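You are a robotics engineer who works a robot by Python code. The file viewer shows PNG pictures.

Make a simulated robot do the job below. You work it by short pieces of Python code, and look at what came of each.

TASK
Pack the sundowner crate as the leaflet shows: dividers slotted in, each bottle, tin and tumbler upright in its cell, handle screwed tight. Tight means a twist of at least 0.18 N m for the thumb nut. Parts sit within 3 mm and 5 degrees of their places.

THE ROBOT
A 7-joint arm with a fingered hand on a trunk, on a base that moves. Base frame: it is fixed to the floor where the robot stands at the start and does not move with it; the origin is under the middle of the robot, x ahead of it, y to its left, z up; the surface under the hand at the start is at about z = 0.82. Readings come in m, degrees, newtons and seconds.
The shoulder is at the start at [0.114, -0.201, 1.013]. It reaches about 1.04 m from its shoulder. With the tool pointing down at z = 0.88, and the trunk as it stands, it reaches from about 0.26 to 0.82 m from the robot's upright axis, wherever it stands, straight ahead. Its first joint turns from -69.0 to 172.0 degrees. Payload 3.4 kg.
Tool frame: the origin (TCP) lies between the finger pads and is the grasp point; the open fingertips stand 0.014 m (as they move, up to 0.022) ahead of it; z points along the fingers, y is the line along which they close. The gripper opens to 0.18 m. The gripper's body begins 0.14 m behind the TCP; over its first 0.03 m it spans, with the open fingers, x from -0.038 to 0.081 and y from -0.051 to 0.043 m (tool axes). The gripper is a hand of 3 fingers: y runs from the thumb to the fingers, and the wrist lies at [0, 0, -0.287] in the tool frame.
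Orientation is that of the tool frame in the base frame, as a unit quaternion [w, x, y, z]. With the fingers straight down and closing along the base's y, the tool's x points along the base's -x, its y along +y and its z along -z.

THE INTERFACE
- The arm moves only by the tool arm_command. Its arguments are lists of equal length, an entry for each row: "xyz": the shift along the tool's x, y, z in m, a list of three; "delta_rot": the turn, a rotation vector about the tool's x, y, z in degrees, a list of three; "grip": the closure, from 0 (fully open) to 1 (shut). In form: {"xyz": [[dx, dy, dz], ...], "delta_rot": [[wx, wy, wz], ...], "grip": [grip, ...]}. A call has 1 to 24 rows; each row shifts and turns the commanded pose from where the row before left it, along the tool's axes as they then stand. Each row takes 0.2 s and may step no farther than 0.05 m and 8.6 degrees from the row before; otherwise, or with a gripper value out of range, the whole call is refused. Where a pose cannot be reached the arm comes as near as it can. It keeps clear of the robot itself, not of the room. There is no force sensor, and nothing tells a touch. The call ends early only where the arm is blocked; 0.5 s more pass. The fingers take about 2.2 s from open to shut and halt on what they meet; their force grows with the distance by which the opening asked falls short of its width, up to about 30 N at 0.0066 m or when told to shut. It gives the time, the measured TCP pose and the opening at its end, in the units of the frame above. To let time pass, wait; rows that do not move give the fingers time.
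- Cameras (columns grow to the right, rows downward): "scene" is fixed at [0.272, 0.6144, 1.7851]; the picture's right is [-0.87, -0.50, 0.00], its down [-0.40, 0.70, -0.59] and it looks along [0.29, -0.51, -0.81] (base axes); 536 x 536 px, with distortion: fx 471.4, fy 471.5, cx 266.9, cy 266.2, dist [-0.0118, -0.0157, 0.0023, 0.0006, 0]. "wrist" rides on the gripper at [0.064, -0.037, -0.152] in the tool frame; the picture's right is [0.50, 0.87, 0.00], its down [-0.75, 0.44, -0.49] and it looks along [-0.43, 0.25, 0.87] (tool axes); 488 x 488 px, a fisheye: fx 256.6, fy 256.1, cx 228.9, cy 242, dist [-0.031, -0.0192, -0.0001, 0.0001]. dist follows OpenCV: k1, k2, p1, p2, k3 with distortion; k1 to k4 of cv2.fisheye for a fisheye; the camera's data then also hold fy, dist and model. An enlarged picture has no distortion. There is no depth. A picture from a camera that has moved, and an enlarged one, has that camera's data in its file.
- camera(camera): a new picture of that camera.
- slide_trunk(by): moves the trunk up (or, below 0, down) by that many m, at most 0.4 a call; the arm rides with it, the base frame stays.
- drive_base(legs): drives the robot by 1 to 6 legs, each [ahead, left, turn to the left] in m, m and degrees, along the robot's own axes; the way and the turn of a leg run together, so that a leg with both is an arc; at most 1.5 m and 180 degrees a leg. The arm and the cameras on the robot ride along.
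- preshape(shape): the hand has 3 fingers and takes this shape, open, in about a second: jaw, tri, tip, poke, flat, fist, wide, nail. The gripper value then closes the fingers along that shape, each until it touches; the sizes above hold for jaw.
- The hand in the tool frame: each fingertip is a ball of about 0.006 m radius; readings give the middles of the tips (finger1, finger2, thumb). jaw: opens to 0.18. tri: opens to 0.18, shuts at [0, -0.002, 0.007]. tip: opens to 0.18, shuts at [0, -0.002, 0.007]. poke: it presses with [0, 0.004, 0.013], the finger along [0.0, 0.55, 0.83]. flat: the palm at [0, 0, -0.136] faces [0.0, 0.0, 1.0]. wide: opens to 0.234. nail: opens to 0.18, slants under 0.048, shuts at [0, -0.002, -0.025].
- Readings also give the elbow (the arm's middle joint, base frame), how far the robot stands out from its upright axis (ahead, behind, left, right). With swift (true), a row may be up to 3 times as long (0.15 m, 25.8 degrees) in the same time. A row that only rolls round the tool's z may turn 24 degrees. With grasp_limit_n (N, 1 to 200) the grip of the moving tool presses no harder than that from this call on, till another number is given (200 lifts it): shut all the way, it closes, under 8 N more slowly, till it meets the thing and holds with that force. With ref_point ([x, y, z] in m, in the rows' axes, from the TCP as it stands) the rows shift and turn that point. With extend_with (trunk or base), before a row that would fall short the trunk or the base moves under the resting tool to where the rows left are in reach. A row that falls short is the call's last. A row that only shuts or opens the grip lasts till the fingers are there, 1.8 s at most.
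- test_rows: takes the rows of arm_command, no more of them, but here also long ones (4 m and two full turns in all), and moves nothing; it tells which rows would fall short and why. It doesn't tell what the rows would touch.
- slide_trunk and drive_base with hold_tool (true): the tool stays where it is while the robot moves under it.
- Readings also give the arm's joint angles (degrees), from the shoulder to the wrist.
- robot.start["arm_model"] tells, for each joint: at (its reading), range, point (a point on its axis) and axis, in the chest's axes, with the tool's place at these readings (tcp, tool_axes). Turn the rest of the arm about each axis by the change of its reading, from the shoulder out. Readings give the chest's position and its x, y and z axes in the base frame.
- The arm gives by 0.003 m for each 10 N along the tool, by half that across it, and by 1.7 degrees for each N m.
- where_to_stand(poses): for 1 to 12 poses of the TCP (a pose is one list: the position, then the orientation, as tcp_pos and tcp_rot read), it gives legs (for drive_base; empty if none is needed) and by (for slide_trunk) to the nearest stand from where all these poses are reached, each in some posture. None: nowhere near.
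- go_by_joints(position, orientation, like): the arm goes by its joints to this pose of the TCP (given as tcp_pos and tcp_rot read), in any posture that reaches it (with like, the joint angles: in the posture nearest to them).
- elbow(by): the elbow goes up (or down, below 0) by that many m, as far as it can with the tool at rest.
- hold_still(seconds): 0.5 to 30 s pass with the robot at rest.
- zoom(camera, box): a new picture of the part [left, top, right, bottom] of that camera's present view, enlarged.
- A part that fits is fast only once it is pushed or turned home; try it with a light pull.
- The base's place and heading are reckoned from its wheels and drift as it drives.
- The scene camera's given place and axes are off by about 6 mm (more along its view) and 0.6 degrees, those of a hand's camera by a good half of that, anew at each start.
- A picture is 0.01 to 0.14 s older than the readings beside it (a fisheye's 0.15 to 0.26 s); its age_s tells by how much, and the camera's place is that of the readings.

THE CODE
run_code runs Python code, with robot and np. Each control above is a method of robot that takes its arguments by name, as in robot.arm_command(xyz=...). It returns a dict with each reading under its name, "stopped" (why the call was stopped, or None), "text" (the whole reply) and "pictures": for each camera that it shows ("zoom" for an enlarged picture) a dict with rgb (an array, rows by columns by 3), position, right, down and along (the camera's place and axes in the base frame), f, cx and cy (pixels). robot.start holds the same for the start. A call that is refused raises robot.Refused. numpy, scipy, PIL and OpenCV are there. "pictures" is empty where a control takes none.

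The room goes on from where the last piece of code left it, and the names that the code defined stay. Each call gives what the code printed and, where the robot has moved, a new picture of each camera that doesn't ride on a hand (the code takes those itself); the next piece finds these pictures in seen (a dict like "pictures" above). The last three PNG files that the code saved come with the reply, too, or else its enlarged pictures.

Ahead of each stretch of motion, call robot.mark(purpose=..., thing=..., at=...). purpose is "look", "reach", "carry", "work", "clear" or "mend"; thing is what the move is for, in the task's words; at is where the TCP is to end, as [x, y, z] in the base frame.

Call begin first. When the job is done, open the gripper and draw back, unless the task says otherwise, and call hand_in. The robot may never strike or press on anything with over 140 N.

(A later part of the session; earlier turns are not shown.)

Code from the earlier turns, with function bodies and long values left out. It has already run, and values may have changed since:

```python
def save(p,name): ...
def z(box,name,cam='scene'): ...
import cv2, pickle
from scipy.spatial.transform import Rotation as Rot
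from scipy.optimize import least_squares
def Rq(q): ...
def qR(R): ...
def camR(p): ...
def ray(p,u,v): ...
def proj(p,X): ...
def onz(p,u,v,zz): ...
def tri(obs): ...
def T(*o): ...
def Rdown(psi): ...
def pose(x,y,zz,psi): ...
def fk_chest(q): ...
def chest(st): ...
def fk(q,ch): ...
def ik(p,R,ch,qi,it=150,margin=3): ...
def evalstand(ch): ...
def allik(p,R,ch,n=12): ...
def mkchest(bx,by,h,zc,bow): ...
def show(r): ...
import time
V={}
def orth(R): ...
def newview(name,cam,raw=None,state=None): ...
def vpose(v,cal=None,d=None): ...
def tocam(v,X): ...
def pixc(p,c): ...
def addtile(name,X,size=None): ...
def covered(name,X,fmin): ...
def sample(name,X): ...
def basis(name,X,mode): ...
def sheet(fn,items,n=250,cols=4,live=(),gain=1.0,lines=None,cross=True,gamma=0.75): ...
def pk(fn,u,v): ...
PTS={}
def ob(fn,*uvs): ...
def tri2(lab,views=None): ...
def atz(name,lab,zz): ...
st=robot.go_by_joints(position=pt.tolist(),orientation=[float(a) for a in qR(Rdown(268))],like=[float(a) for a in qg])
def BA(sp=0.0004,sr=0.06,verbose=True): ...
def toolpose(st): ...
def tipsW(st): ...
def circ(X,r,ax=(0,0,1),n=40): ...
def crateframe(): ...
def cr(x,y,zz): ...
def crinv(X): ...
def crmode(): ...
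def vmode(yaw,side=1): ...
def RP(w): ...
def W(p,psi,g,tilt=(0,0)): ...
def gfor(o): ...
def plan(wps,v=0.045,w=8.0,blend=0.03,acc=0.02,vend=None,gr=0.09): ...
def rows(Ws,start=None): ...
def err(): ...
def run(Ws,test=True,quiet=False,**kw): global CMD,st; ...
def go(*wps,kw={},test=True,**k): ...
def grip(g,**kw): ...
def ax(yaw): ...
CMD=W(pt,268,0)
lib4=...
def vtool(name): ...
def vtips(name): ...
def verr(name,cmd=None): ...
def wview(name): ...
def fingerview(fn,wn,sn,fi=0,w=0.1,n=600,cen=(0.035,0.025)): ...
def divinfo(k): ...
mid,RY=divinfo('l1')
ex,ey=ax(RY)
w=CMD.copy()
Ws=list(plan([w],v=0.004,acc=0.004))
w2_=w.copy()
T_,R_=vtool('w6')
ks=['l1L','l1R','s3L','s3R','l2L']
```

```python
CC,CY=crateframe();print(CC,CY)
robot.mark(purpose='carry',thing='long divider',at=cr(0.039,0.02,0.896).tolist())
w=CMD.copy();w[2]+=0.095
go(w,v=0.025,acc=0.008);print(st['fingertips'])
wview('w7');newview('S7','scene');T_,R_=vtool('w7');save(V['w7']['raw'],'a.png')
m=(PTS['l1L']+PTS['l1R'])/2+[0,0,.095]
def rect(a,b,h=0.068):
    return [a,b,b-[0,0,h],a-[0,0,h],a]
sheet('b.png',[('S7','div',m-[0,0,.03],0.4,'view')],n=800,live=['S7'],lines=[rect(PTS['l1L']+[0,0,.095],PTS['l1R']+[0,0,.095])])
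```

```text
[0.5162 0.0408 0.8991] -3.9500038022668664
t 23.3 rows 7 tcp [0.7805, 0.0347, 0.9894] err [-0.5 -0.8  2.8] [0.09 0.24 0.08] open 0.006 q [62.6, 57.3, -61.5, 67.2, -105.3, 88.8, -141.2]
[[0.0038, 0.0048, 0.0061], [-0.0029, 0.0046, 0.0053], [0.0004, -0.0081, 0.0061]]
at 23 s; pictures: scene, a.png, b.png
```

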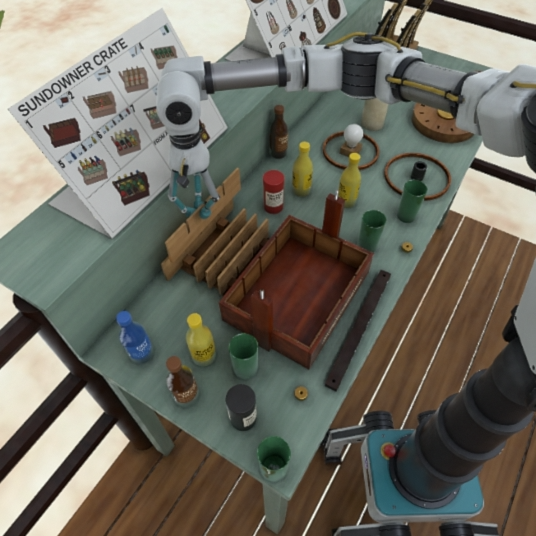

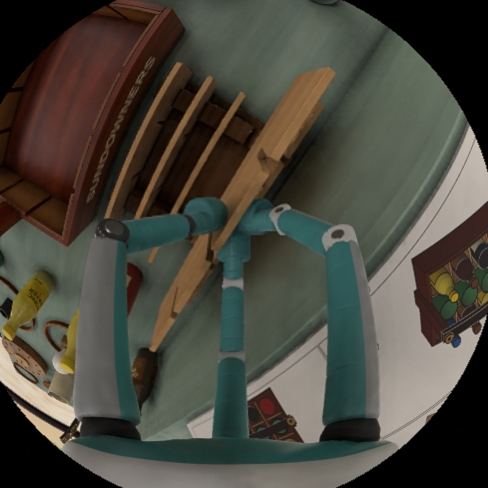

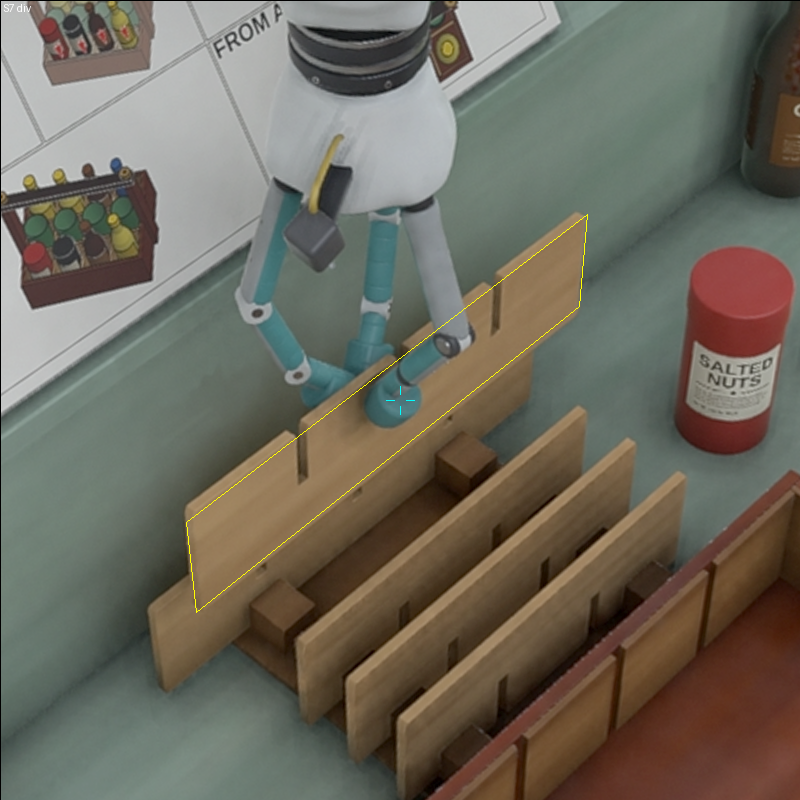

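```python
lib5=r'''
DH=0.068;DT=0.003
def platelines(p,R,Lh,longd=True):
    "origin: top centre; x normal, y length, z up"
    L=[]
    for sx,col in [(-DT,(255,255,0)),(DT,(0,255,0))]:
        Q=np.array([[sx,Lh,0],[sx,-Lh,0],[sx,-Lh,-DH],[sx,Lh,-DH],[sx,Lh,0]]);L.append((p+Q@R.T,col))
    for y in ([-.072,0,.072] if longd else [-.036,.036]):
        z0=0 if longd else -DH
        Q=np.array([[-DT,y+.0036,z0],[-DT,y+.0036,-DH/2],[-DT,y-.0036,-DH/2],[-DT,y-.0036,z0]]);L.append((p+Q@R.T,(255,255,0)))
    return L
def Rz(a): return Rot.from_euler('z',a,degrees=True).as_matrix()
def platesheet(fn,views,p,R,Lh,longd=True,w=0.04,n=300,lines=True,live=None):
    it=[]
    for v in views:
        for lab,q in [('TL',[0,Lh,0]),('BL',[0,Lh,-DH]),('TR',[0,-Lh,0]),('BR',[0,-Lh,-DH])]:it.append((v,lab,p+R@q,w,'view'))
    sheet(fn,it,n=n,cols=4,live=views if live is None else live,lines=platelines(p,R,Lh,longd) if lines else None,cross=False)
'''
exec(lib5)
LH=0.1436
pp=m+[0.002,0,0];RR=Rz(-3.75)
platesheet('a.png',['S7','w7'],pp,RR,LH)
```

```text
at 23 s; pictures: a.png
```

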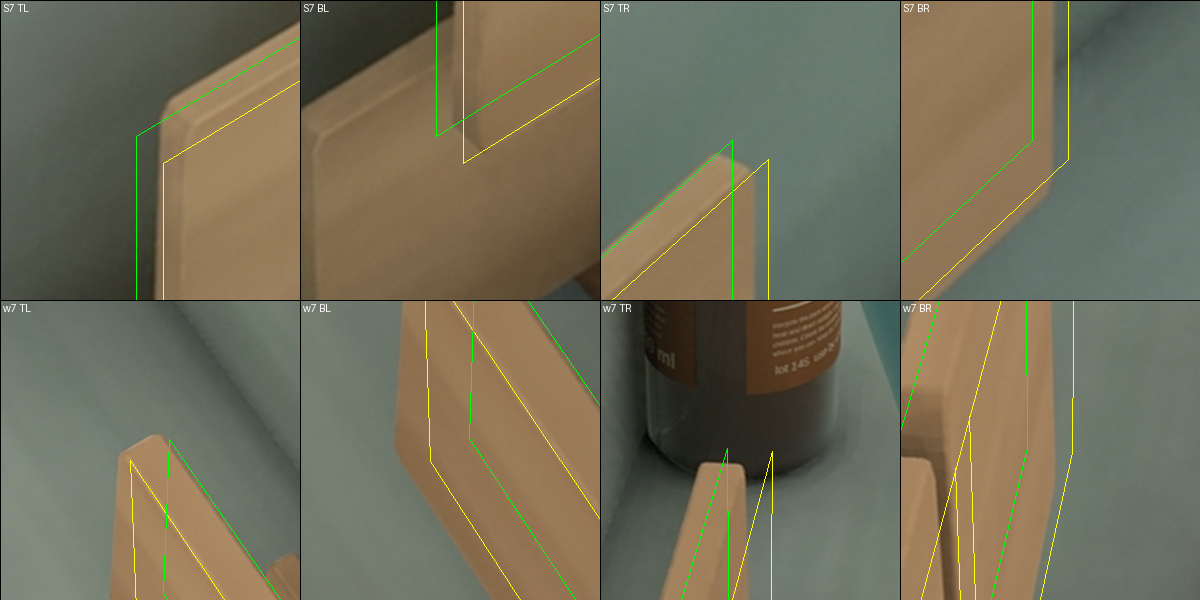

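```python
lib6=r'''
from scipy.ndimage import gaussian_filter1d
def besttile(v,c):
    for p in sorted(v['tiles'],key=lambda p:-p['f'])+[v['raw']]:
        uv=pixc(p,c);n=p['rgb'].shape[0]
        if uv.min()>0.5 and uv.max()<n-1.5:return p,uv
    return None,None
def inview(name,X):
    v=V[name];c=tocam(v,X);uv=pixc(v['raw'],c);n=v['raw']['rgb'].shape[0]
    return (uv.min(1)>4)&(uv.max(1)<n-5)&(c[:,2]/np.linalg.norm(c,axis=1)>0.47)
def cover(name,X,size=None):
    v=V[name];size=size or (110 if v['cam']=='wrist' else 100);X=np.array(X);X=X[inview(name,X)]
    if not len(X):return
    uv=pixc(v['raw'],tocam(v,X));c=tocam(v,X);todo=np.ones(len(X),bool);n=v['raw']['rgb'].shape[0]
    def mark(p):
        q=pixc(p,c);m=p['rgb'].shape[0];todo[(q.min(1)>12)&(q.max(1)<m-13)]=False
    for p in v['tiles']:
        if p.get('size',999 if p['f']<(700 if v['cam']=='wrist' else 2300) else 0)<=size:mark(p)
    while todo.any():
        U=uv[todo];best=None
        for cen in np.r_[U[::2],U[::3]+[35,35],U[::3]+[-35,35],U[::3]+[35,-35],U[::3]+[-35,-35]]:
            k=(np.abs(U-cen).max(1)<size/2-8)
            if best is None or k.sum()>best.sum():best=k
        cen=(U[best].min(0)+U[best].max(0))/2;l=int(np.clip(round(cen[0]-size/2),0,n-size));t=int(np.clip(round(cen[1]-size/2),0,n-size))
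        p=robot.zoom(camera=v['cam'],box=[l,t,l+size,t+size])['pictures']['zoom'];p['size']=size;v['tiles'].append(p)
        idx=np.where(todo)[0][best];mark(p);todo[idx]=False
def teal(c): return (c[1]>1.35*c[0])&(c[2]>1.35*c[0])
def findedge(name,X,e,rng,thr=3.0,half=0.0012,ok=None):
    v=V[name];C,R=vpose(v);m=np.cross(e,X-C);nm=np.linalg.norm(m)
    if nm<0.15*np.linalg.norm(X-C):return None
    m/=nm;stp=0.00008;s=np.arange(-rng-0.001,rng+0.001,stp);G=X+s[None,:,None]*m+np.linspace(-half,half,7)[:,None,None]*e
    p,uv=besttile(v,tocam(v,G.reshape(-1,3)))
    if p is None:return None
    uv=uv.reshape(7,-1,2).astype(np.float32)
    if 'fl' not in p:p['fl']=np.sqrt(p['rgb'].astype(np.float32)*255)
    prof=cv2.remap(p['fl'],uv[...,0],uv[...,1],cv2.INTER_LINEAR).mean(0)
    res=np.linalg.norm(X-C)/p['f'];sg=max(0.00016,0.6*res)/stp
    g=np.linalg.norm(gaussian_filter1d(prof,sg,axis=0,order=1,mode='nearest'),axis=1)*sg*2.5
    best=None
    for i in np.where((g[1:-1]>=g[:-2])&(g[1:-1]>g[2:])&(g[1:-1]>thr)&(np.abs(s[1:-1])<=rng))[0]+1:
        a=prof[max(0,i-11):max(1,i-7)].mean(0)**2/255;b=prof[min(len(s)-1,i+8):i+12].mean(0)**2/255
        if ok is not None and not ok(a,b):continue
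        sc=g[i]**0.5*np.exp(-0.5*(s[i]/(0.7*rng))**2)
        if best is None or sc>best[0]:best=(sc,i)
    if best is None:return None
    i=best[1];o=s[i]+stp*0.5*(g[i-1]-g[i+1])/(g[i-1]-2*g[i]+g[i+1]);c=tocam(v,X+o*m)[0]
    return c/np.linalg.norm(c)
def isred(c): return c[0]>1.45*c[1] and c[1]<1.3*c[2]+8
def istan(c): return c[0]>1.15*c[1] and c[1]>1.2*c[2] and c[0]<1.75*c[1]
def okrim(a,b): return (isred(a) and istan(b)) or (isred(b) and istan(a))
def okout(a,b): return (isred(a)!=isred(b)) and not(teal(a) or teal(b))
def okwood(a,b): return (istan(a) or istan(b)) and not(teal(a) or teal(b))
def segs(a,b,step,mar=0.004):
    a=np.array(a,float);b=np.array(b,float);L=np.linalg.norm(b-a);e=(b-a)/L
    return [(a+e*t,e) for t in np.linspace(mar,L-mar,max(2,int(L/step)))]
def cratemodel():
    M=[]
    for s in(-1,1):
        for y0 in(-.141,-.069,.003,.075):M+=[(p,e,okrim,None) for p,e in segs([s*.109,y0,0],[s*.109,y0+.066,0],.014)]
        for x0 in(-.105,.039):M+=[(p,e,okrim,None) for p,e in segs([x0,s*.145,0],[x0+.066,s*.145,0],.009)]
        M+=[(p,e,okout,np.array([s,0,0.])) for p,e in segs([s*.1168,-.15,0],[s*.1168,.15,0],.015)]
        for x0 in(-.115,.025):M+=[(p,e,okout,np.array([0,s,0.])) for p,e in segs([x0,s*.1528,0],[x0+.09,s*.1528,0],.01)]
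    return M
CM=cratemodel()
def lineres(C,R,cs,Ps,Es):
    d=cs@R.T;n=np.cross(d,Es);n/=np.linalg.norm(n,axis=1)[:,None];return ((Ps-C)*n).sum(1)
def gather(name,M,p,R,rng):
    C=vpose(V[name])[0];out=[];X=np.array([p+R@m[0] for m in M]);iv=inview(name,X)
    for m,x,k in zip(M,X,iv):
        if not k:continue
        if m[3] is not None:
            if callable(m[3]):
                if not m[3](R.T@(C-x)):continue
            elif (R@m[3])@(C-x)>0:continue
        c=findedge(name,x,R@m[1],rng,ok=m[2])
        if c is not None:out.append((c,m[0],m[1]))
    if not out:return np.zeros((0,3)),np.zeros((0,3)),np.zeros((0,3))
    return tuple(np.array(a) for a in zip(*out))
def locate(name,live=True,verbose=True):
    "wrist view pose from the crate's rim"
    v=V[name];Rc=Rz(CY)
    if live:cover(name,[CC+Rc@m[0] for m in CM],130)
    for rng in(0.004,0.002,0.001):
        cs,Ps,Es=gather(name,CM,CC,Rc,rng);Ps=CC+Ps@Rc.T;Es=Es@Rc.T
        f=lambda d:np.r_[lineres(*vpose(v,None,d),cs,Ps,Es)/0.00025,d[:3]/np.radians(0.08),d[3:]/0.0009]
        s=least_squares(f,v['d'],loss='soft_l1',x_scale=0.001);v['d']=s.x
    r=lineres(*vpose(v),cs,Ps,Es)
    if verbose:print(name,'n',len(r),'med',(1000*np.median(np.abs(r))).round(2),'d',np.r_[np.degrees(s.x[:3]),1000*s.x[3:]].round(2),'err',*(verr(name) if 'cmd' in v else ''))
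def fitobj(views,M,p,R,rngs=(0.003,0.0015,0.0008),live=True,prior=(0.005,5),free=np.ones(6),verbose=True):
    if live:
        for n in views:cover(n,[p+R@m[0] for m in M])
    p0,R0=p.copy(),R.copy();x=np.zeros(6);pr=np.r_[np.ones(3)*prior[0],np.ones(3)*np.radians(prior[1])]*np.maximum(free,1e-3)
    ps=lambda x:(p0+x[:3],Rot.from_rotvec(x[3:]).as_matrix()@R0)
    for rng in rngs:
        Gs={n:gather(n,M,*ps(x),rng) for n in views}
        def rs(x):
            p,R=ps(x);return {n:lineres(*vpose(V[n]),g[0],p+g[1]@R.T,g[2]@R.T) for n,g in Gs.items() if len(g[0])}
        s=least_squares(lambda x:np.r_[np.concatenate(list(rs(x).values()))/0.00025,x/pr],x,loss='soft_l1',x_scale=0.001);x=s.x
    if verbose:
        sd=np.sqrt(np.diag(np.linalg.pinv(s.jac.T@s.jac)))
        print('fit',{n:(len(r),float((1000*np.median(np.abs(r))).round(2))) for n,r in rs(x).items()},'sd',np.r_[1000*sd[:3],np.degrees(sd[3:])].round(2))
    return ps(x)
def platemodel(Lh,longd=True):
    M=[];bv=0.0002
    def add(a,b,n1,n2,step,mar=0.004):
        n1=np.array(n1,float);n2=np.array(n2,float);sil=lambda v:(n1@v>0)!=(n2@v>0);sh=-bv*(n1+n2)
        M.extend((p+sh,e,okwood,sil) for p,e in segs(a,b,step,mar))
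    sl=[-.072,0,.072] if longd else [-.036,.036];br=[-Lh]+[y+s*.0036 for y in sl for s in(-1,1)]+[Lh]
    for sx in(-1,1):
        for zz,nz in((0,1),(-DH,-1)):
            parts=list(zip(br[::2],br[1::2])) if (zz==0)==longd else [(-Lh,Lh)]
            for a,b in parts:add([sx*DT,a,zz],[sx*DT,b,zz],[sx,0,0],[0,0,nz],.009)
        for sy in(-1,1):add([sx*DT,sy*Lh,0],[sx*DT,sy*Lh,-DH],[sx,0,0],[0,sy,0],.005)
    for sy in(-1,1):
        for zz,nz in((0,1),(-DH,-1)):add([-DT,sy*Lh,zz],[DT,sy*Lh,zz],[0,sy,0],[0,0,nz],.001,.002)
    return M
def fitpicks(picks,p,R):
    "picks: (sheetfile,u,v,objpoint)"
    O=[]
    for fn,u,v,q in picks:
        n,l,X=pk(fn,u,v);C=vpose(V[n])[0];d=X-C;O.append((C,d/np.linalg.norm(d),np.array(q,float)))
    ps=lambda x:(p+x[:3],Rot.from_rotvec(x[3:]).as_matrix()@R)
    def f(x):
        a,B=ps(x);return np.r_[np.concatenate([np.cross(a+B@q-C,d) for C,d,q in O]),1e-3*x]
    s=least_squares(f,np.zeros(6));print('picks rms',(1000*np.sqrt(np.mean(s.fun**2))).round(2));return ps(s.x)
def rv(R): return np.degrees(Rot.from_matrix(R).as_rotvec()).round(2)
'''
exec(lib6);open('lib456.py','w').write(lib4+lib5+lib6)
LH=0.144;PML=platemodel(LH)
for n in ['w1','w2']:locate(n,live=False)
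t=time.time();locate('w7');print(time.time()-t)
p_,R_=fitobj(['S7'],CM,CC,Rz(CY),free=np.array([1,1,0,0,0,1]));print(p_-CC,rv(R_),CY)
pp,RR=fitpicks([('a.png',186,128,[-DT,LH,0]),('a.png',161,101,[DT,LH,0]),('a.png',479,147,[-DT,LH,-DH]),('a.png',753,172,[-DT,-LH,0]),('a.png',719,151,[DT,-LH,0]),('a.png',1051,193,[-DT,-LH,-DH]),('a.png',118,457,[-DT,LH,0]),('a.png',160,431,[DT,LH,0]),('a.png',394,452,[-DT,LH,-DH]),('a.png',700,461,[DT,-LH,0]),('a.png',745,464,[-DT,-LH,0]),('a.png',1056,476,[-DT,-LH,-DH])],pp,RR);print(pp,rv(RR))
pp,RR=fitobj(['S7','w7'],PML,pp,RR,rngs=(0.002,0.001,0.0007));print(pp,rv(RR))
platesheet('a.png',['S7','w7'],pp,RR,LH,w=0.025,n=250)
```

```text
w1 n 94 med 0.17 d [-0.02  0.01 -0.08  0.09 -0.49  0.53] err
w2 n 109 med 0.16 d [ 0.01  0.02 -0.1   0.01 -0.82  2.27] err [-0.29  0.58 -2.69] [0.01 0.18 0.12]
w7 n 29 med 0.03 d [ 0.04  0.1  -0.06 -0.58 -0.47  1.61] err [-0.45 -0.8  -1.33] [0.18 0.27 0.22]
2.258573293685913
fit {'S7': (97, 0.11)} sd [0.04 0.05 0.01 0.01 0.   0.02]
[ 0.0001 -0.0002 -0.    ] [ 0.    0.   -3.97] -3.9500038022668664
picks rms 0.38
[0.7778 0.0132 0.9918] [ 2.74  1.52 -2.39]
fit {'S7': (90, 0.24), 'w7': (89, 0.15)} sd [0.06 0.08 0.09 0.05 0.07 0.02]
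[0.7781 0.0132 0.991 ] [ 2.59  2.22 -2.31]
at 23 s; pictures: a.png
```

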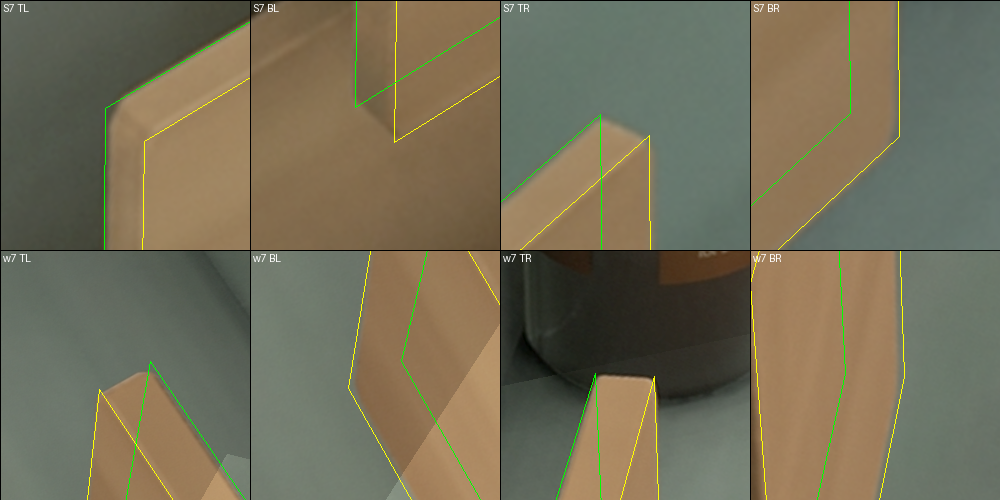

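```python
lib7=r'''
def toW(p,R,g,psi0):
    z=-R[:,2];a=np.cross([0,0,1.],z);s=np.linalg.norm(a);t=a/max(s,1e-12)*np.arctan2(s,z[2]);R2=Rot.from_rotvec(t).as_matrix().T@R
    psi=np.degrees(np.arctan2(-R2[0,1],R2[1,1]));psi=psi0+(psi-psi0+180)%360-180
    return np.array([p[0],p[1],p[2],psi,*np.degrees(t[:2]),g])
def moveobj(p,R,pt,Rt,psi0=None,base=None):
    "CMD that takes a held thing from pose (p,R) to (pt,Rt)"
    b=CMD if base is None else base;D=Rt@R.T;return toW(pt+D@(b[:3]-p),D@RP(b),b[6],b[3] if psi0 is None else psi0)
def shift(w,d,g=None):
    w=w.copy();w[:3]+=d
    if g is not None:w[6]=g
    return w
NV=[7]
def snap():
    NV[0]+=1;a,b=f'w{NV[0]}',f'S{NV[0]}';wview(a);newview(b,'scene')
    for k in list(V):
        if k[1:].isdigit() and 4<int(k[1:])<NV[0]-3:V[k]['tiles']=[]
    return a,b
def inhand(wn,p,R):
    T_,R_=vtool(wn);return R_.T@(p-T_),R_.T@R
def fromhand(wn,h):
    T_,R_=vtool(wn);return T_+R_@h[0],R_@h[1]
def report(p,R,Lh):
    for lab,q in [('BL',[0,Lh,-DH]),('BR',[0,-Lh,-DH]),('TL',[0,Lh,0]),('TR',[0,-Lh,0])]:print(lab,(1000*(crinv(p+R@q)-[0,0,CC[2]])).round(1),end=' ')
    print()
'''
exec(lib7)
H=inhand('w7',pp,RR);print(H[0],rv(Rdown(270)@H[1]))
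tgt=moveobj(pp,RR,cr(0.036,0,CC[2]+DH+0.014),Rz(CY));print(tgt)
go(shift(tgt,[0.02,0,0.010]),tgt,v=0.035,acc=0.008)
wn,sn=snap();locate(wn)
pp,RR=fromhand(wn,H);pp0=pp.copy()
pp,RR=fitobj([wn,sn],PML,pp,RR,rngs=(0.004,0.003,0.0015,0.0008));report(pp,RR,LH)
H=inhand(wn,pp,RR);print(H[0],rv(Rdown(270)@H[1]))
platesheet('a.png',[sn,wn],pp,RR,LH,w=0.04,n=250)
```

```text
[-0.0216 -0.0012 -0.0058] [2.35 2.01 1.03]
[  0.5558   0.0603   0.9758 264.8019  -2.6939  -2.0901   1.    ]
t 26.2 rows 11 tcp [0.5549, 0.0612, 0.9763] err [-0.9  0.9  0.5] [0.08 0.02 0.09] open 0.006 q [52.4, 69.3, -63.0, 114.5, -108.0, 89.2, -103.4]
w8 n 89 med 0.09 d [-0.    0.02 -0.01 -0.79 -1.92  0.69] err [-1.25  2.24 -0.92] [0.19 0.15 0.1 ]
fit {'w8': (89, 0.09), 'S8': (74, 0.15)} sd [0.05 0.1  0.13 0.06 0.05 0.02]
BL [ 34.5 148.2  16.3] BR [  36.3 -139.8   12. ] TL [ 34.4 147.2  84.3] TR [  36.2 -140.8   80. ] 
[-0.0214 -0.0008 -0.0055] [3.21 2.05 1.49]
at 26 s; pictures: scene, a.png
```

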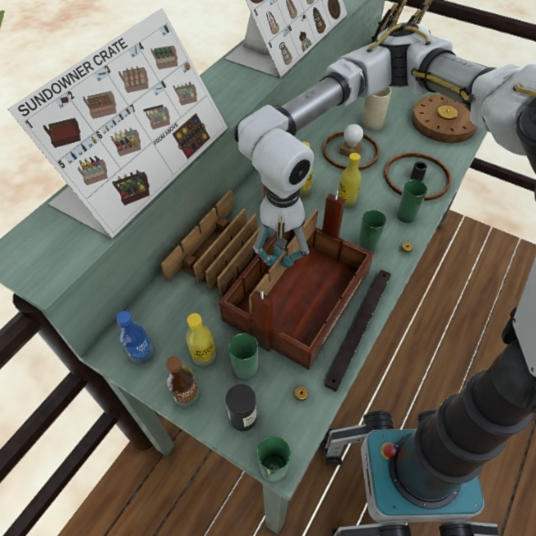

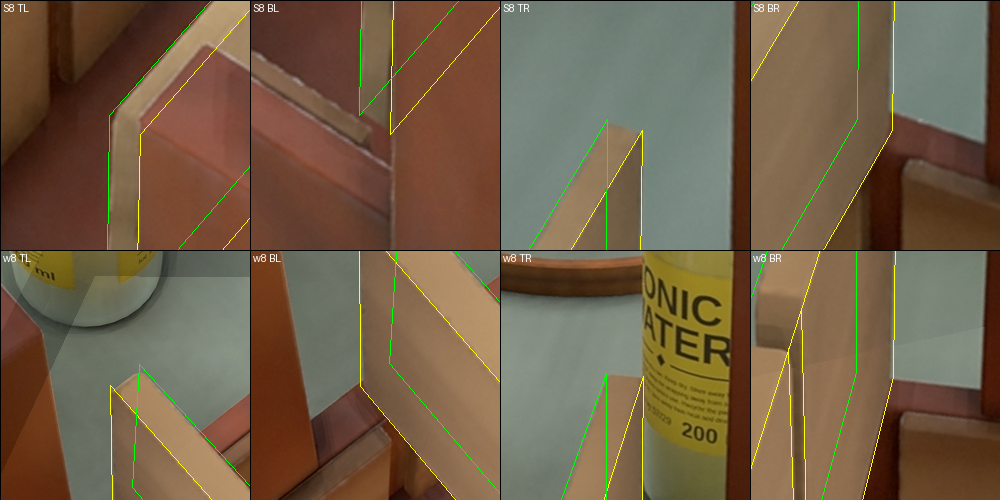

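```python
def Rcr(pitch=0): return Rz(CY)@Rot.from_euler('x',pitch,degrees=True).as_matrix()
def measure(M,Lh,longd=True,rngs=(0.003,0.0015,0.0008),show=True):
    global wn,sn,pp,RR,H
    wn,sn=snap();locate(wn);pp,RR=fromhand(wn,H)
    pp,RR=fitobj([wn,sn],M,pp,RR,rngs=rngs);report(pp,RR,Lh);H=inhand(wn,pp,RR);print(H[0],rv(Rdown(270)@H[1]))
    if show:platesheet('a.png',[sn,wn],pp,RR,Lh,longd,w=0.03,n=220)
tgt=moveobj(pp,RR,cr(0.036,0,CC[2]+DH+0.003),Rcr(-0.3));print(tgt-CMD)
go(tgt,v=0.01,acc=0.006)
measure(PML,LH)
```

```text
[ 0.0006 -0.0034 -0.0115 -0.3286 -1.171   0.1838  0.    ]
t 27.4 rows 3 tcp [0.5565, 0.0571, 0.9654] err [0.1 0.2 1.1] [ 0.2  -0.03 -0.07] open 0.006 q [51.8, 68.7, -63.7, 113.6, -109.2, 89.3, -103.0]
w9 n 88 med 0.1 d [-0.03 -0.05  0.   -1.15 -1.15  0.48] err [-1.28  1.32 -0.45] [ 0.19  0.12 -0.12]
fit {'w9': (89, 0.12), 'S9': (74, 0.17)} sd [0.06 0.1  0.14 0.06 0.05 0.02]
BL [ 36.5 143.    2.9] BR [  35.6 -145.     4. ] TL [ 36.5 143.2  70.9] TR [  35.5 -144.8   72. ] 
[-0.0213 -0.0008 -0.0055] [3.3  2.02 1.51]
at 27 s; pictures: scene, a.png
```

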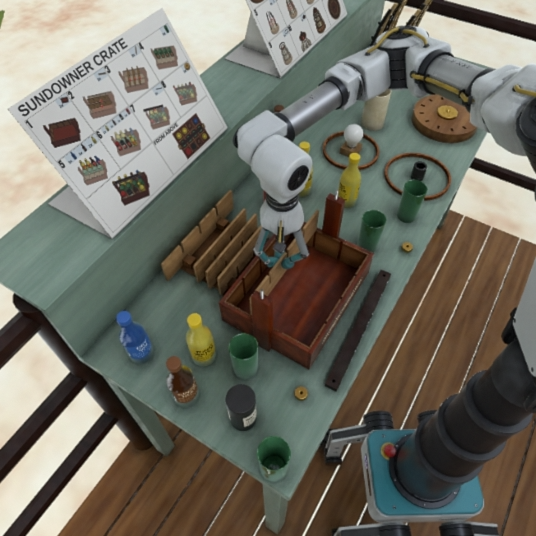

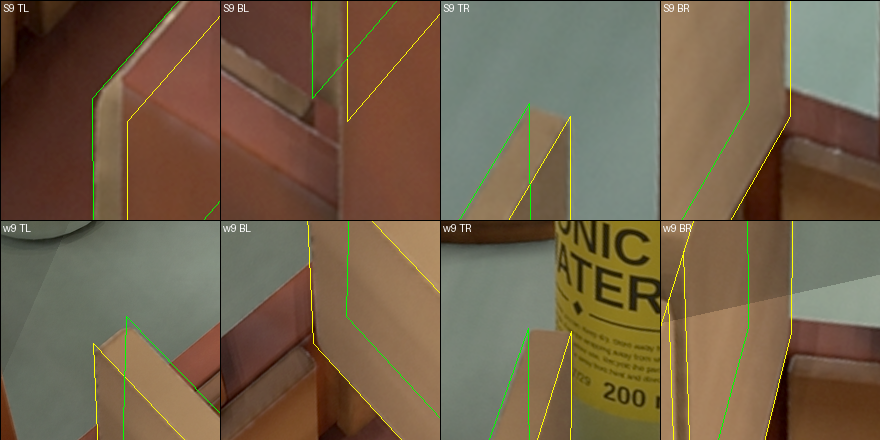

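```python
t1=moveobj(pp,RR,cr(0.036,-0.0002,CC[2]+DH+0.002),Rz(-0.03)@Rcr(0));print(t1-CMD)
t2=shift(t1,[0,0,-0.010])
run([t1,shift(t1,[0,0,-.002]),shift(t1,[0,0,-.006]),t2],test=False)
measure(PML,LH)
```

```text
[-0.      0.0006 -0.0014  0.1544  0.2189  0.0321  0.    ]
t 28.6 rows 4 tcp [0.5561, 0.0586, 0.9555] err [-0.3  1.   2.6] [-0.01 -0.07 -0.22] open 0.0061 q [50.9, 68.3, -64.2, 113.1, -110.2, 88.2, -102.9]
w10 n 89 med 0.1 d [-0.03 -0.04 -0.09 -1.21 -0.06 -0.37] err [-1.61  1.97  1.16] [ 0.01  0.   -0.25]
fit {'w10': (90, 0.12), 'S10': (68, 0.16)} sd [0.06 0.1  0.15 0.08 0.06 0.02]
BL [ 35.8 142.6 -12.3] BR [  35.8 -145.2   -0.8] TL [ 35.8 145.3  55.6] TR [  35.7 -142.5   67.1] 
[-0.0203 -0.0006 -0.0053] [1.19 2.08 1.7 ]
at 29 s; pictures: scene, a.png
```

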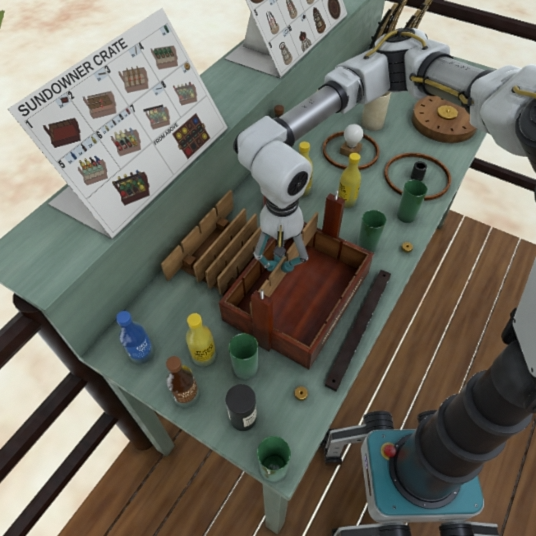

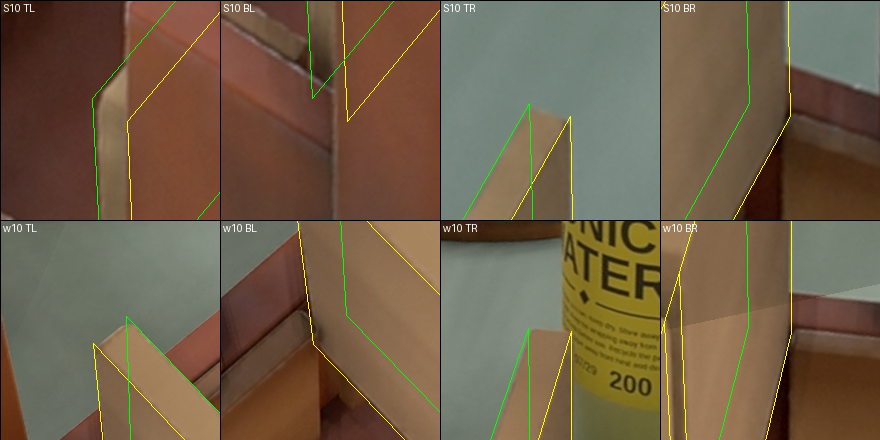

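```python
ex,ey=ax(CY)
t1=shift(CMD,0.0014*ey+[0,0,.0005])
t2=moveobj(pp,RR,cr(0.036,0.0002,CC[2]+DH-0.014),Rz(0)@Rcr(0));print(t1-CMD,t2-CMD)
run([t1,t1,(2*t1+t2)/3,(t1+2*t2)/3,t2,shift(t2,[0,0,-.005]),shift(t2,[0,0,-.010])],test=False)
measure(PML,LH)
```

```text
[0.0001 0.0014 0.0005 0.     0.     0.     0.    ] [ 0.0002 -0.0009 -0.0067 -0.026   2.2811 -0.1161  0.    ]
t 30.4 rows 7 tcp [0.5562, 0.0583, 0.939] err [-0.4  1.7  2.8] [0.22 0.02 0.05] open 0.007 q [48.6, 69.9, -64.3, 112.6, -110.2, 83.0, -104.6]
w11 n 97 med 0.1 d [-0.08  0.05 -0.28  1.45 -5.03 -1.01] err [-1.29  6.31  0.74] [0.2  0.16 0.31]
fit {'w11': (61, 0.18), 'S11': (34, 0.32)} sd [0.1  0.18 0.35 0.16 0.1  0.03]
BL [ 35.4 144.3 -32.1] BR [  38.8 -143.4  -19.4] TL [ 34.5 147.3  35.9] TR [  37.9 -140.4   48.6] 
[-0.0215 -0.0006 -0.004 ] [-1.49  1.19  1.86]
at 30 s; pictures: scene, a.png
```

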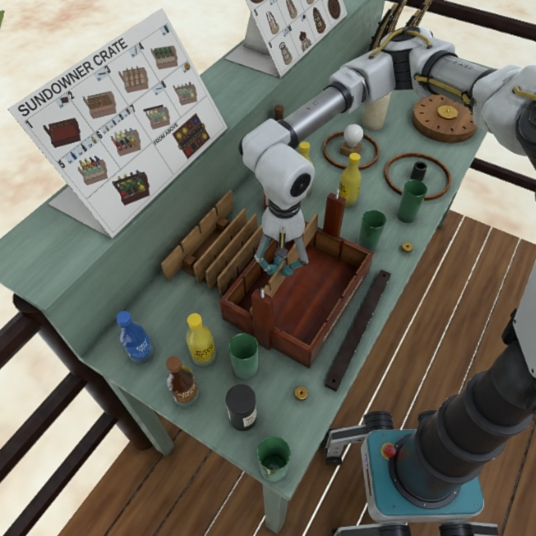

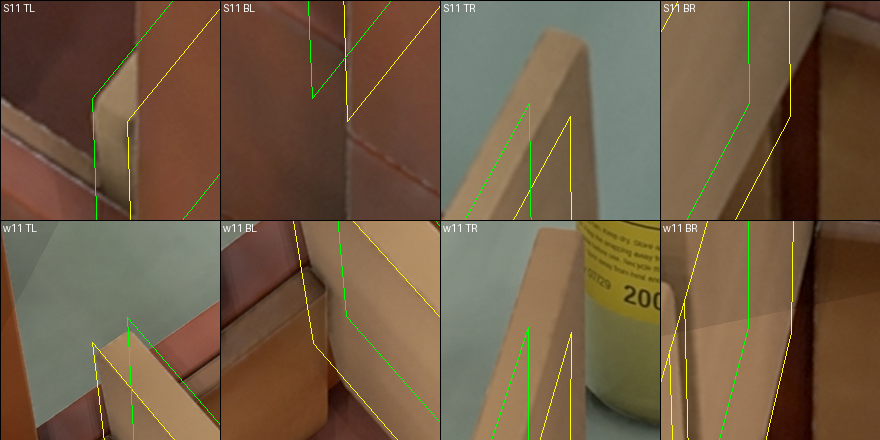

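```python
def recrate(sn,rngs=(0.006,0.003,0.0015,0.0008)):
    global CC,CY
    p_,R_=fitobj([sn],CM,CC,Rz(CY),rngs=rngs,free=np.array([1,1,0,0,0,1]),verbose=False);y=np.degrees(np.arctan2(R_[1,0],R_[0,0]))
    print('crate moved',(1000*(p_-CC)).round(2),round(y-CY,3));CC=np.array([p_[0],p_[1],CC[2]]);CY=float(y)
recrate(sn);V[wn]['d']=np.zeros(6);locate(wn)
pp,RR=cr(.036,.002,CC[2]+DH-0.0195),Rcr(-6.5)
pp,RR=fitobj([wn,sn],PML,pp,RR,rngs=(0.005,0.003,0.0015,0.0008));report(pp,RR,LH)
platesheet('a.png',[sn,wn],pp,RR,LH,w=0.03,n=220)
sheet('b.png',[(v,'R',cr(.036,s*.143,CC[2]),0.025,'view') for s in (-1,1) for v in [wn,sn]],n=300,live=[wn,sn],cross=False)
```

```text
crate moved [ 0.07 -3.27 -0.  ] -0.248
w11 n 94 med 0.11 d [-0.08 -0.06 -0.07  0.45 -2.27  0.64] err [-1.14  2.85  0.74] [0.21 0.15 0.08]
fit {'w11': (90, 0.08), 'S11': (62, 0.12)} sd [0.05 0.11 0.14 0.07 0.05 0.02]
BL [ 35.9 139.8 -38.8] BR [  35.9 -145.7   -1. ] TL [ 35.9 148.7  28.7] TR [  35.9 -136.8   66.4]
at 30 s; pictures: a.png, b.png
```

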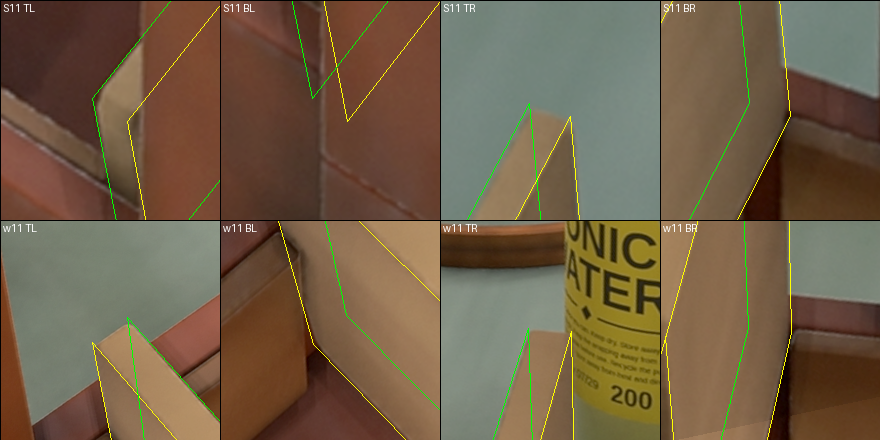

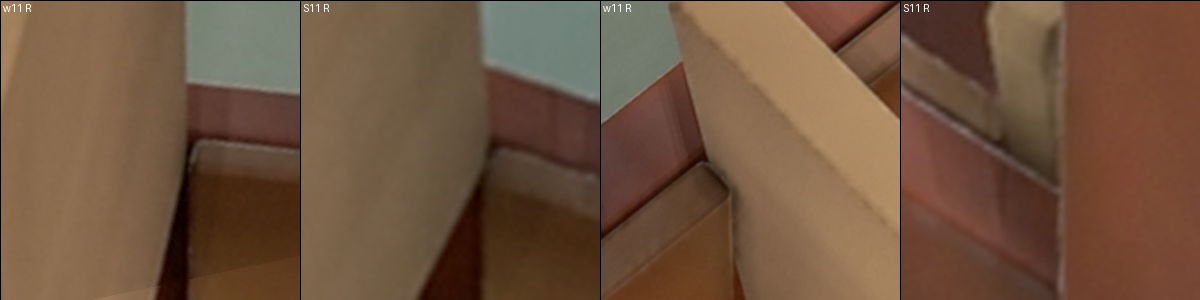

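```python
robot.mark(purpose='mend',thing='long divider',at=cr(0.037,0.02,0.96).tolist())
H=inhand(wn,pp,RR)
Rt=Rcr(-1.5);ptt=cr(.036,-.1438,CC[2]+.002)-Rt@[0,-LH,-DH]
t1=moveobj(pp,RR,ptt,Rt);print(t1-CMD)
go(t1,v=0.005,w=1.5,acc=0.004)
wn,sn=snap();recrate(sn);locate(wn);pp,RR=fromhand(wn,H)
pp,RR=fitobj([wn,sn],PML,pp,RR,rngs=(0.005,0.003,0.0015,0.0008));report(pp,RR,LH);H=inhand(wn,pp,RR);print(H[0],rv(Rdown(270)@H[1]))
platesheet('a.png',[sn,wn],pp,RR,LH,w=0.03,n=220)
```

```text
[-0.0001 -0.003   0.0204 -0.1153  6.0055 -0.449   0.    ]
t 32.1 rows 6 tcp [0.5562, 0.0547, 0.9568] err [-0.3  1.1  0.2] [-0.12  0.2  -0.24] open 0.007 q [47.2, 75.5, -62.4, 114.8, -105.7, 76.5, -107.3]
crate moved [-0.07 -0.34 -0.  ] -0.03
w12 n 100 med 0.09 d [-0.37  0.01 -0.09 -1.4  -3.1  -0.21] err [-0.45  0.9  -1.43] [-0.46  0.09 -0.1 ]
fit {'w12': (90, 0.07), 'S12': (25, 0.31)} sd [0.06 0.1  0.12 0.06 0.06 0.02]
BL [ 36.6 142.4  -8.7] BR [  36.  -145.5   -0.8] TL [ 37.3 144.3  59.3] TR [  36.7 -143.6   67.2] 
[-0.0193 -0.0006 -0.0087] [-5.94  2.57  1.27]
at 32 s; pictures: scene, a.png
```

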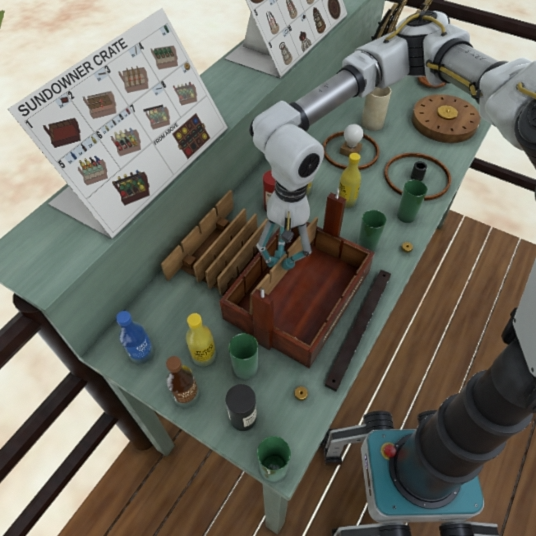

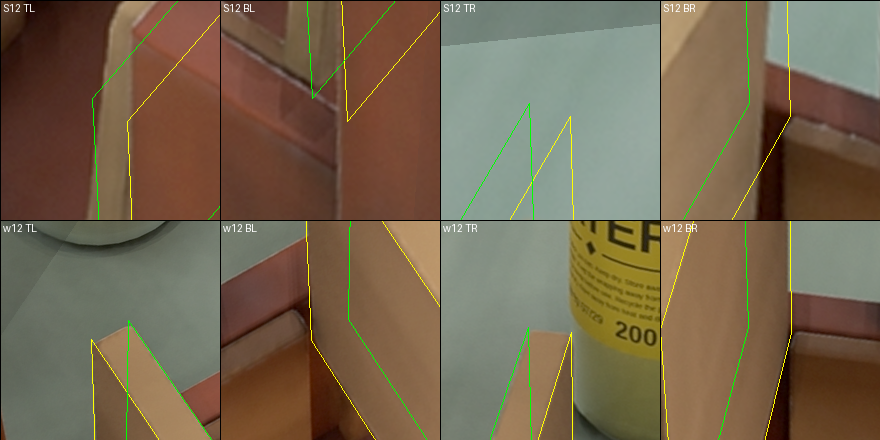

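```python
wn,sn=snap();print(V[wn]['raw']['age_s'],V[sn]['raw']['age_s']);recrate(sn);locate(wn)
L=platelines(pp,RR,LH)
sheet('a.png',[(sn,'div',cr(.036,0,CC[2]+.02),0.36,'view'),(wn,'div',cr(.036,0,CC[2]+.02),0.4,vmode(CY))],n=600,live=[sn,wn],lines=L,cross=False)
save(V[wn]['raw'],'b.png')
```

```text
0.256 0.052
crate moved [ 0.01  0.04 -0.  ] 0.017
w13 n 98 med 0.09 d [-0.36  0.01 -0.1  -1.38 -3.09 -0.23] err [-0.43  0.93 -1.41] [-0.45  0.09 -0.09]
at 32 s; pictures: a.png, b.png
```

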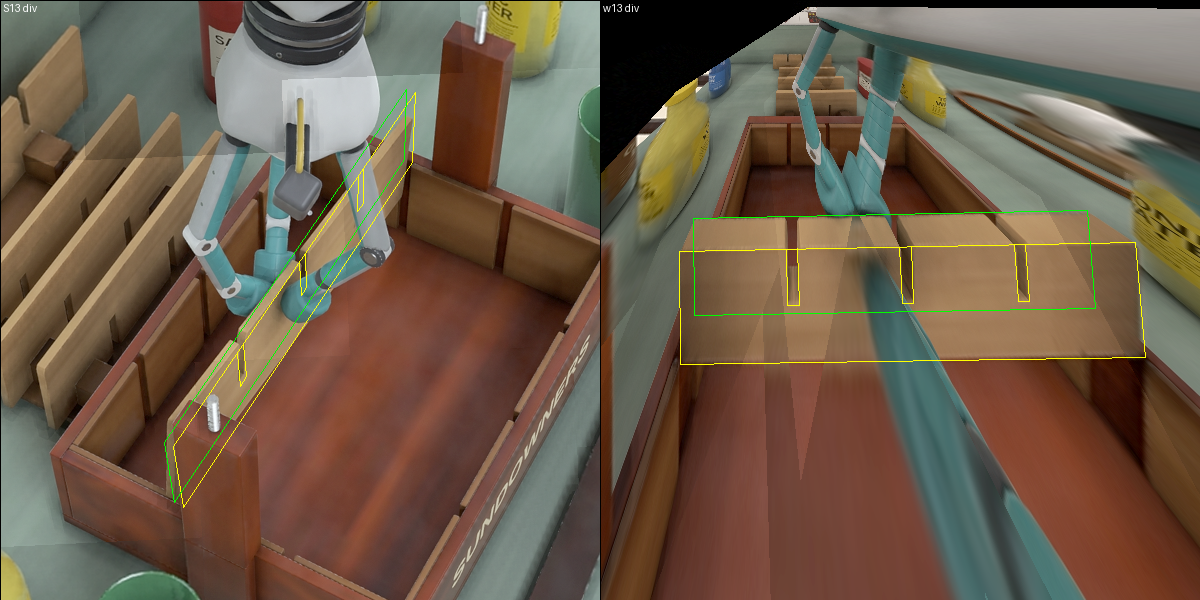

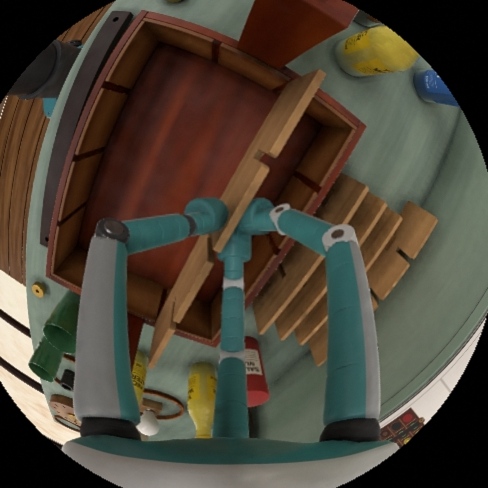

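```python
def wait(s=0.5):
    global st
    st=robot.hold_still(seconds=s);return st
wait();print(st['fingertips'],st['opening'])
wn,sn=snap();recrate(sn);locate(wn)
L=platelines(pp,RR,LH)
sheet('a.png',[(sn,'div',cr(.036,0,CC[2]+.02),0.36,'view'),(wn,'div',cr(.033,0,CC[2]+.02),0.36,vmode(CY))],n=600,live=[sn,wn],lines=L,cross=False)
```

```text
[[0.0039, 0.0046, 0.0054], [-0.0019, 0.0057, 0.0062], [0.0004, -0.0081, 0.0061]] 0.007
crate moved [-0.04 -0.04 -0.  ] -0.01
w14 n 99 med 0.08 d [ 0.   -0.04 -0.05 -1.01 -1.63 -0.22] err [-0.2   1.11 -1.21] [-0.06  0.24 -0.1 ]
at 33 s; pictures: scene, a.png
```

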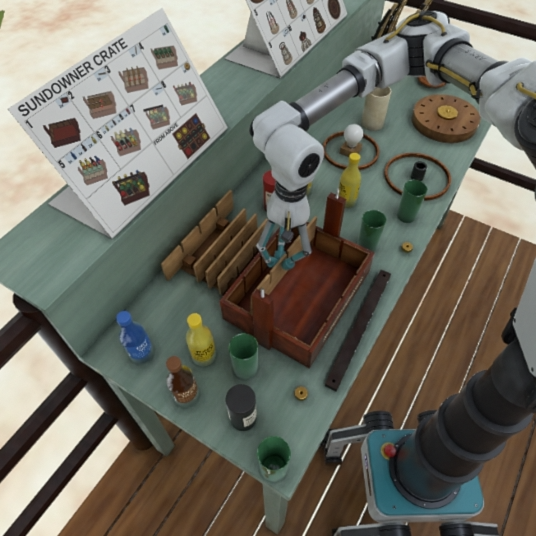

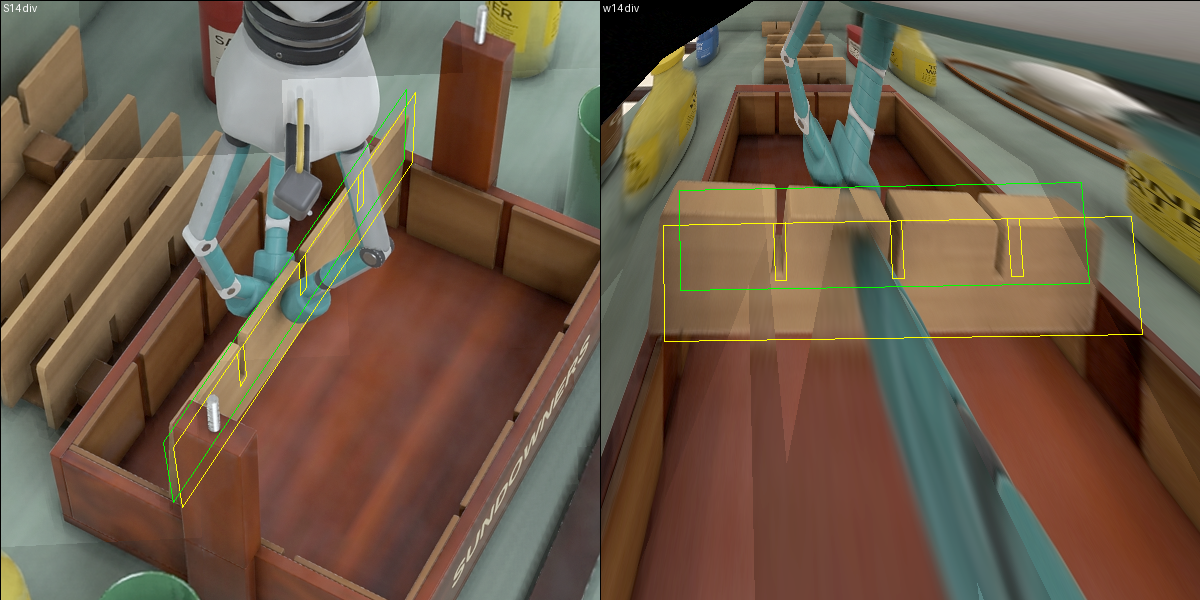

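```python
pp,RR=cr(.036,.001,CC[2]+DH-0.008),Rcr(4.5)
pp,RR=fitobj([wn,sn],PML,pp,RR,rngs=(0.006,0.004,0.003,0.0015,0.0008));report(pp,RR,LH);H=inhand(wn,pp,RR);print(H[0],rv(Rdown(270)@H[1]),rv(Rcr().T@RR))
platesheet('a.png',[sn,wn],pp,RR,LH,w=0.03,n=220)
```

```text
fit {'w14': (90, 0.11), 'S14': (73, 0.19)} sd [0.05 0.1  0.14 0.07 0.06 0.02]
BL [ 34.6 149.7   7.5] BR [  39.4 -136.7  -22.1] TL [ 35.4 142.7  75.2] TR [  40.2 -143.7   45.5] 
[-0.0205 -0.0002 -0.0058] [1.17 2.49 2.27] [5.91 0.57 0.99]
at 33 s; pictures: a.png
```

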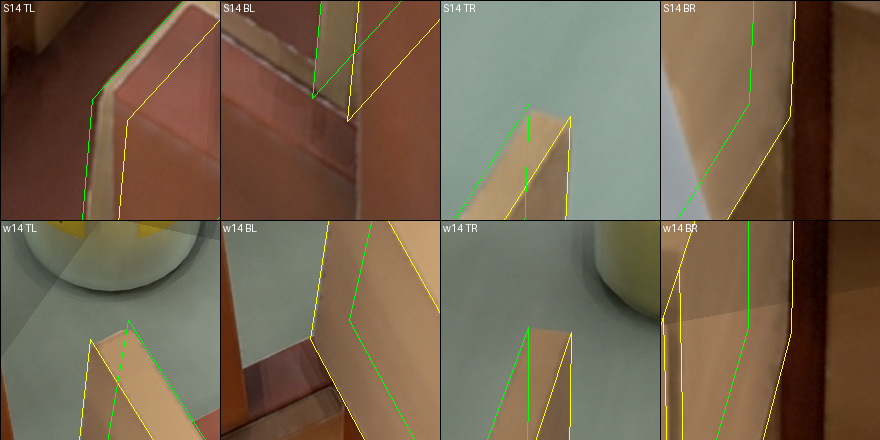

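```python
def measure(M,Lh,longd=True,rngs=(0.004,0.002,0.0012,0.0008),show=True,w8=True):
    global wn,sn,pp,RR,H
    if w8:wait()
    wn,sn=snap();recrate(sn,(0.003,0.0015,0.0008));locate(wn);pp,RR=fromhand(wn,H)
    pp,RR=fitobj([wn,sn],M,pp,RR,rngs=rngs);report(pp,RR,Lh);H=inhand(wn,pp,RR);print(H[0],rv(Rdown(270)@H[1]),'rel crate',rv(Rcr().T@RR))
    if show:platesheet('a.png',[sn,wn],pp,RR,Lh,longd,w=0.03,n=200)
Rt=Rcr(2.5);ptt=cr(.036,-.1395,CC[2]-.008)-Rt@[0,-LH,-DH]
t1=moveobj(pp,RR,ptt,Rt);print(t1-CMD)
go(t1,v=0.005,w=1.2,acc=0.004)
measure(PML,LH)
```

```text
[-0.0013  0.0017  0.0047 -0.9121 -3.4813 -0.3419  0.    ]
t 33.9 rows 5 tcp [0.5551, 0.0563, 0.9626] err [-0.1  1.   1.3] [-0.09  0.04 -0.15] open 0.007 q [49.0, 72.8, -62.5, 115.4, -107.9, 82.2, -103.7]
crate moved [0.04 0.06 0.  ] 0.021
w15 n 91 med 0.09 d [ 0.02  0.01 -0.07 -0.27 -1.41  0.11] err [-0.85  1.07 -0.97] [-0.19  0.19 -0.04]
fit {'w15': (90, 0.08), 'S15': (73, 0.14)} sd [0.05 0.09 0.12 0.06 0.05 0.02]
BL [ 35.1 148.    5.7] BR [  35.5 -139.6   -8.1] TL [ 35.1 144.8  73.6] TR [  35.4 -142.9   59.8] 
[-0.0209 -0.0003 -0.0059] [1.55 2.5  2.27] rel crate [ 2.76 -0.05  0.06]
at 34 s; pictures: scene, a.png
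```

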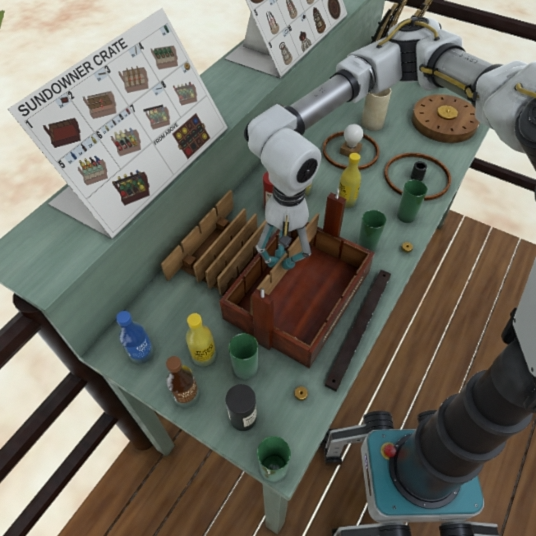

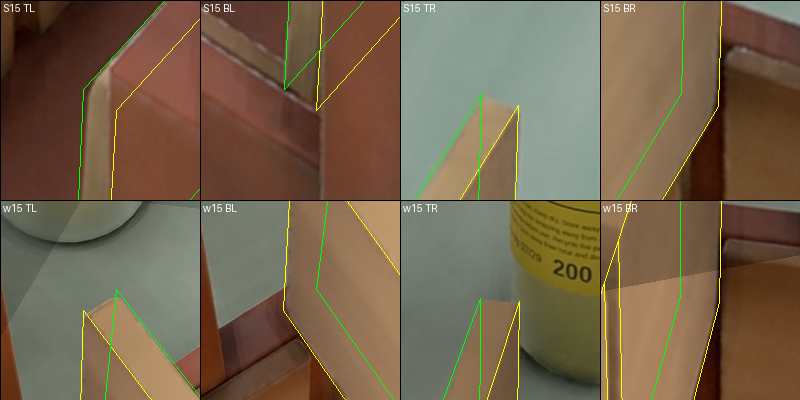

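```python
def byBR(x,y,zz,pitch,Lh=LH):
    Rt=Rcr(pitch);return moveobj(pp,RR,cr(x,y,CC[2]+zz)-Rt@[0,-Lh,-DH],Rt)
a=byBR(.036,-.1398,-.008,2.6);b=byBR(.036,-.1447,-.008,2.3);c=byBR(.036,-.1447,-.012,0.6);d=byBR(.036,-.1442,-.018,0.2)
run([a,a,(a*2+b)/3,(a+2*b)/3,b,b,(b*2+c)/3,(b+2*c)/3,c,(c+d)/2,d],test=False)
measure(PML,LH)
```

```text
t 36.9 rows 11 tcp [0.556, 0.0528, 0.9443] err [ 0.1 -0.9  0.1] [0.04 0.27 0.1 ] open 0.007 q [48.4, 70.7, -63.6, 113.6, -110.1, 83.5, -103.5]
crate moved [-0.   -0.01  0.  ] 0.009
w16 n 100 med 0.11 d [ 0.08  0.01 -0.14 -2.04 -1.53  0.78] err [-1.42  0.41 -1.88] [0.15 0.31 0.11]
fit {'w16': (58, 0.2), 'S16': (51, 0.22)} sd [0.09 0.1  0.2  0.14 0.1  0.02]
BL [ 36.  149.1 -10.5] BR [  37.1 -138.   -34. ] TL [ 34.4 143.5  57.3] TR [  35.5 -143.5   33.8] 
[-0.0197 -0.0011 -0.002 ] [5.73 1.09 2.18] rel crate [ 4.69 -1.34  0.17]
at 37 s; pictures: scene, a.png
```

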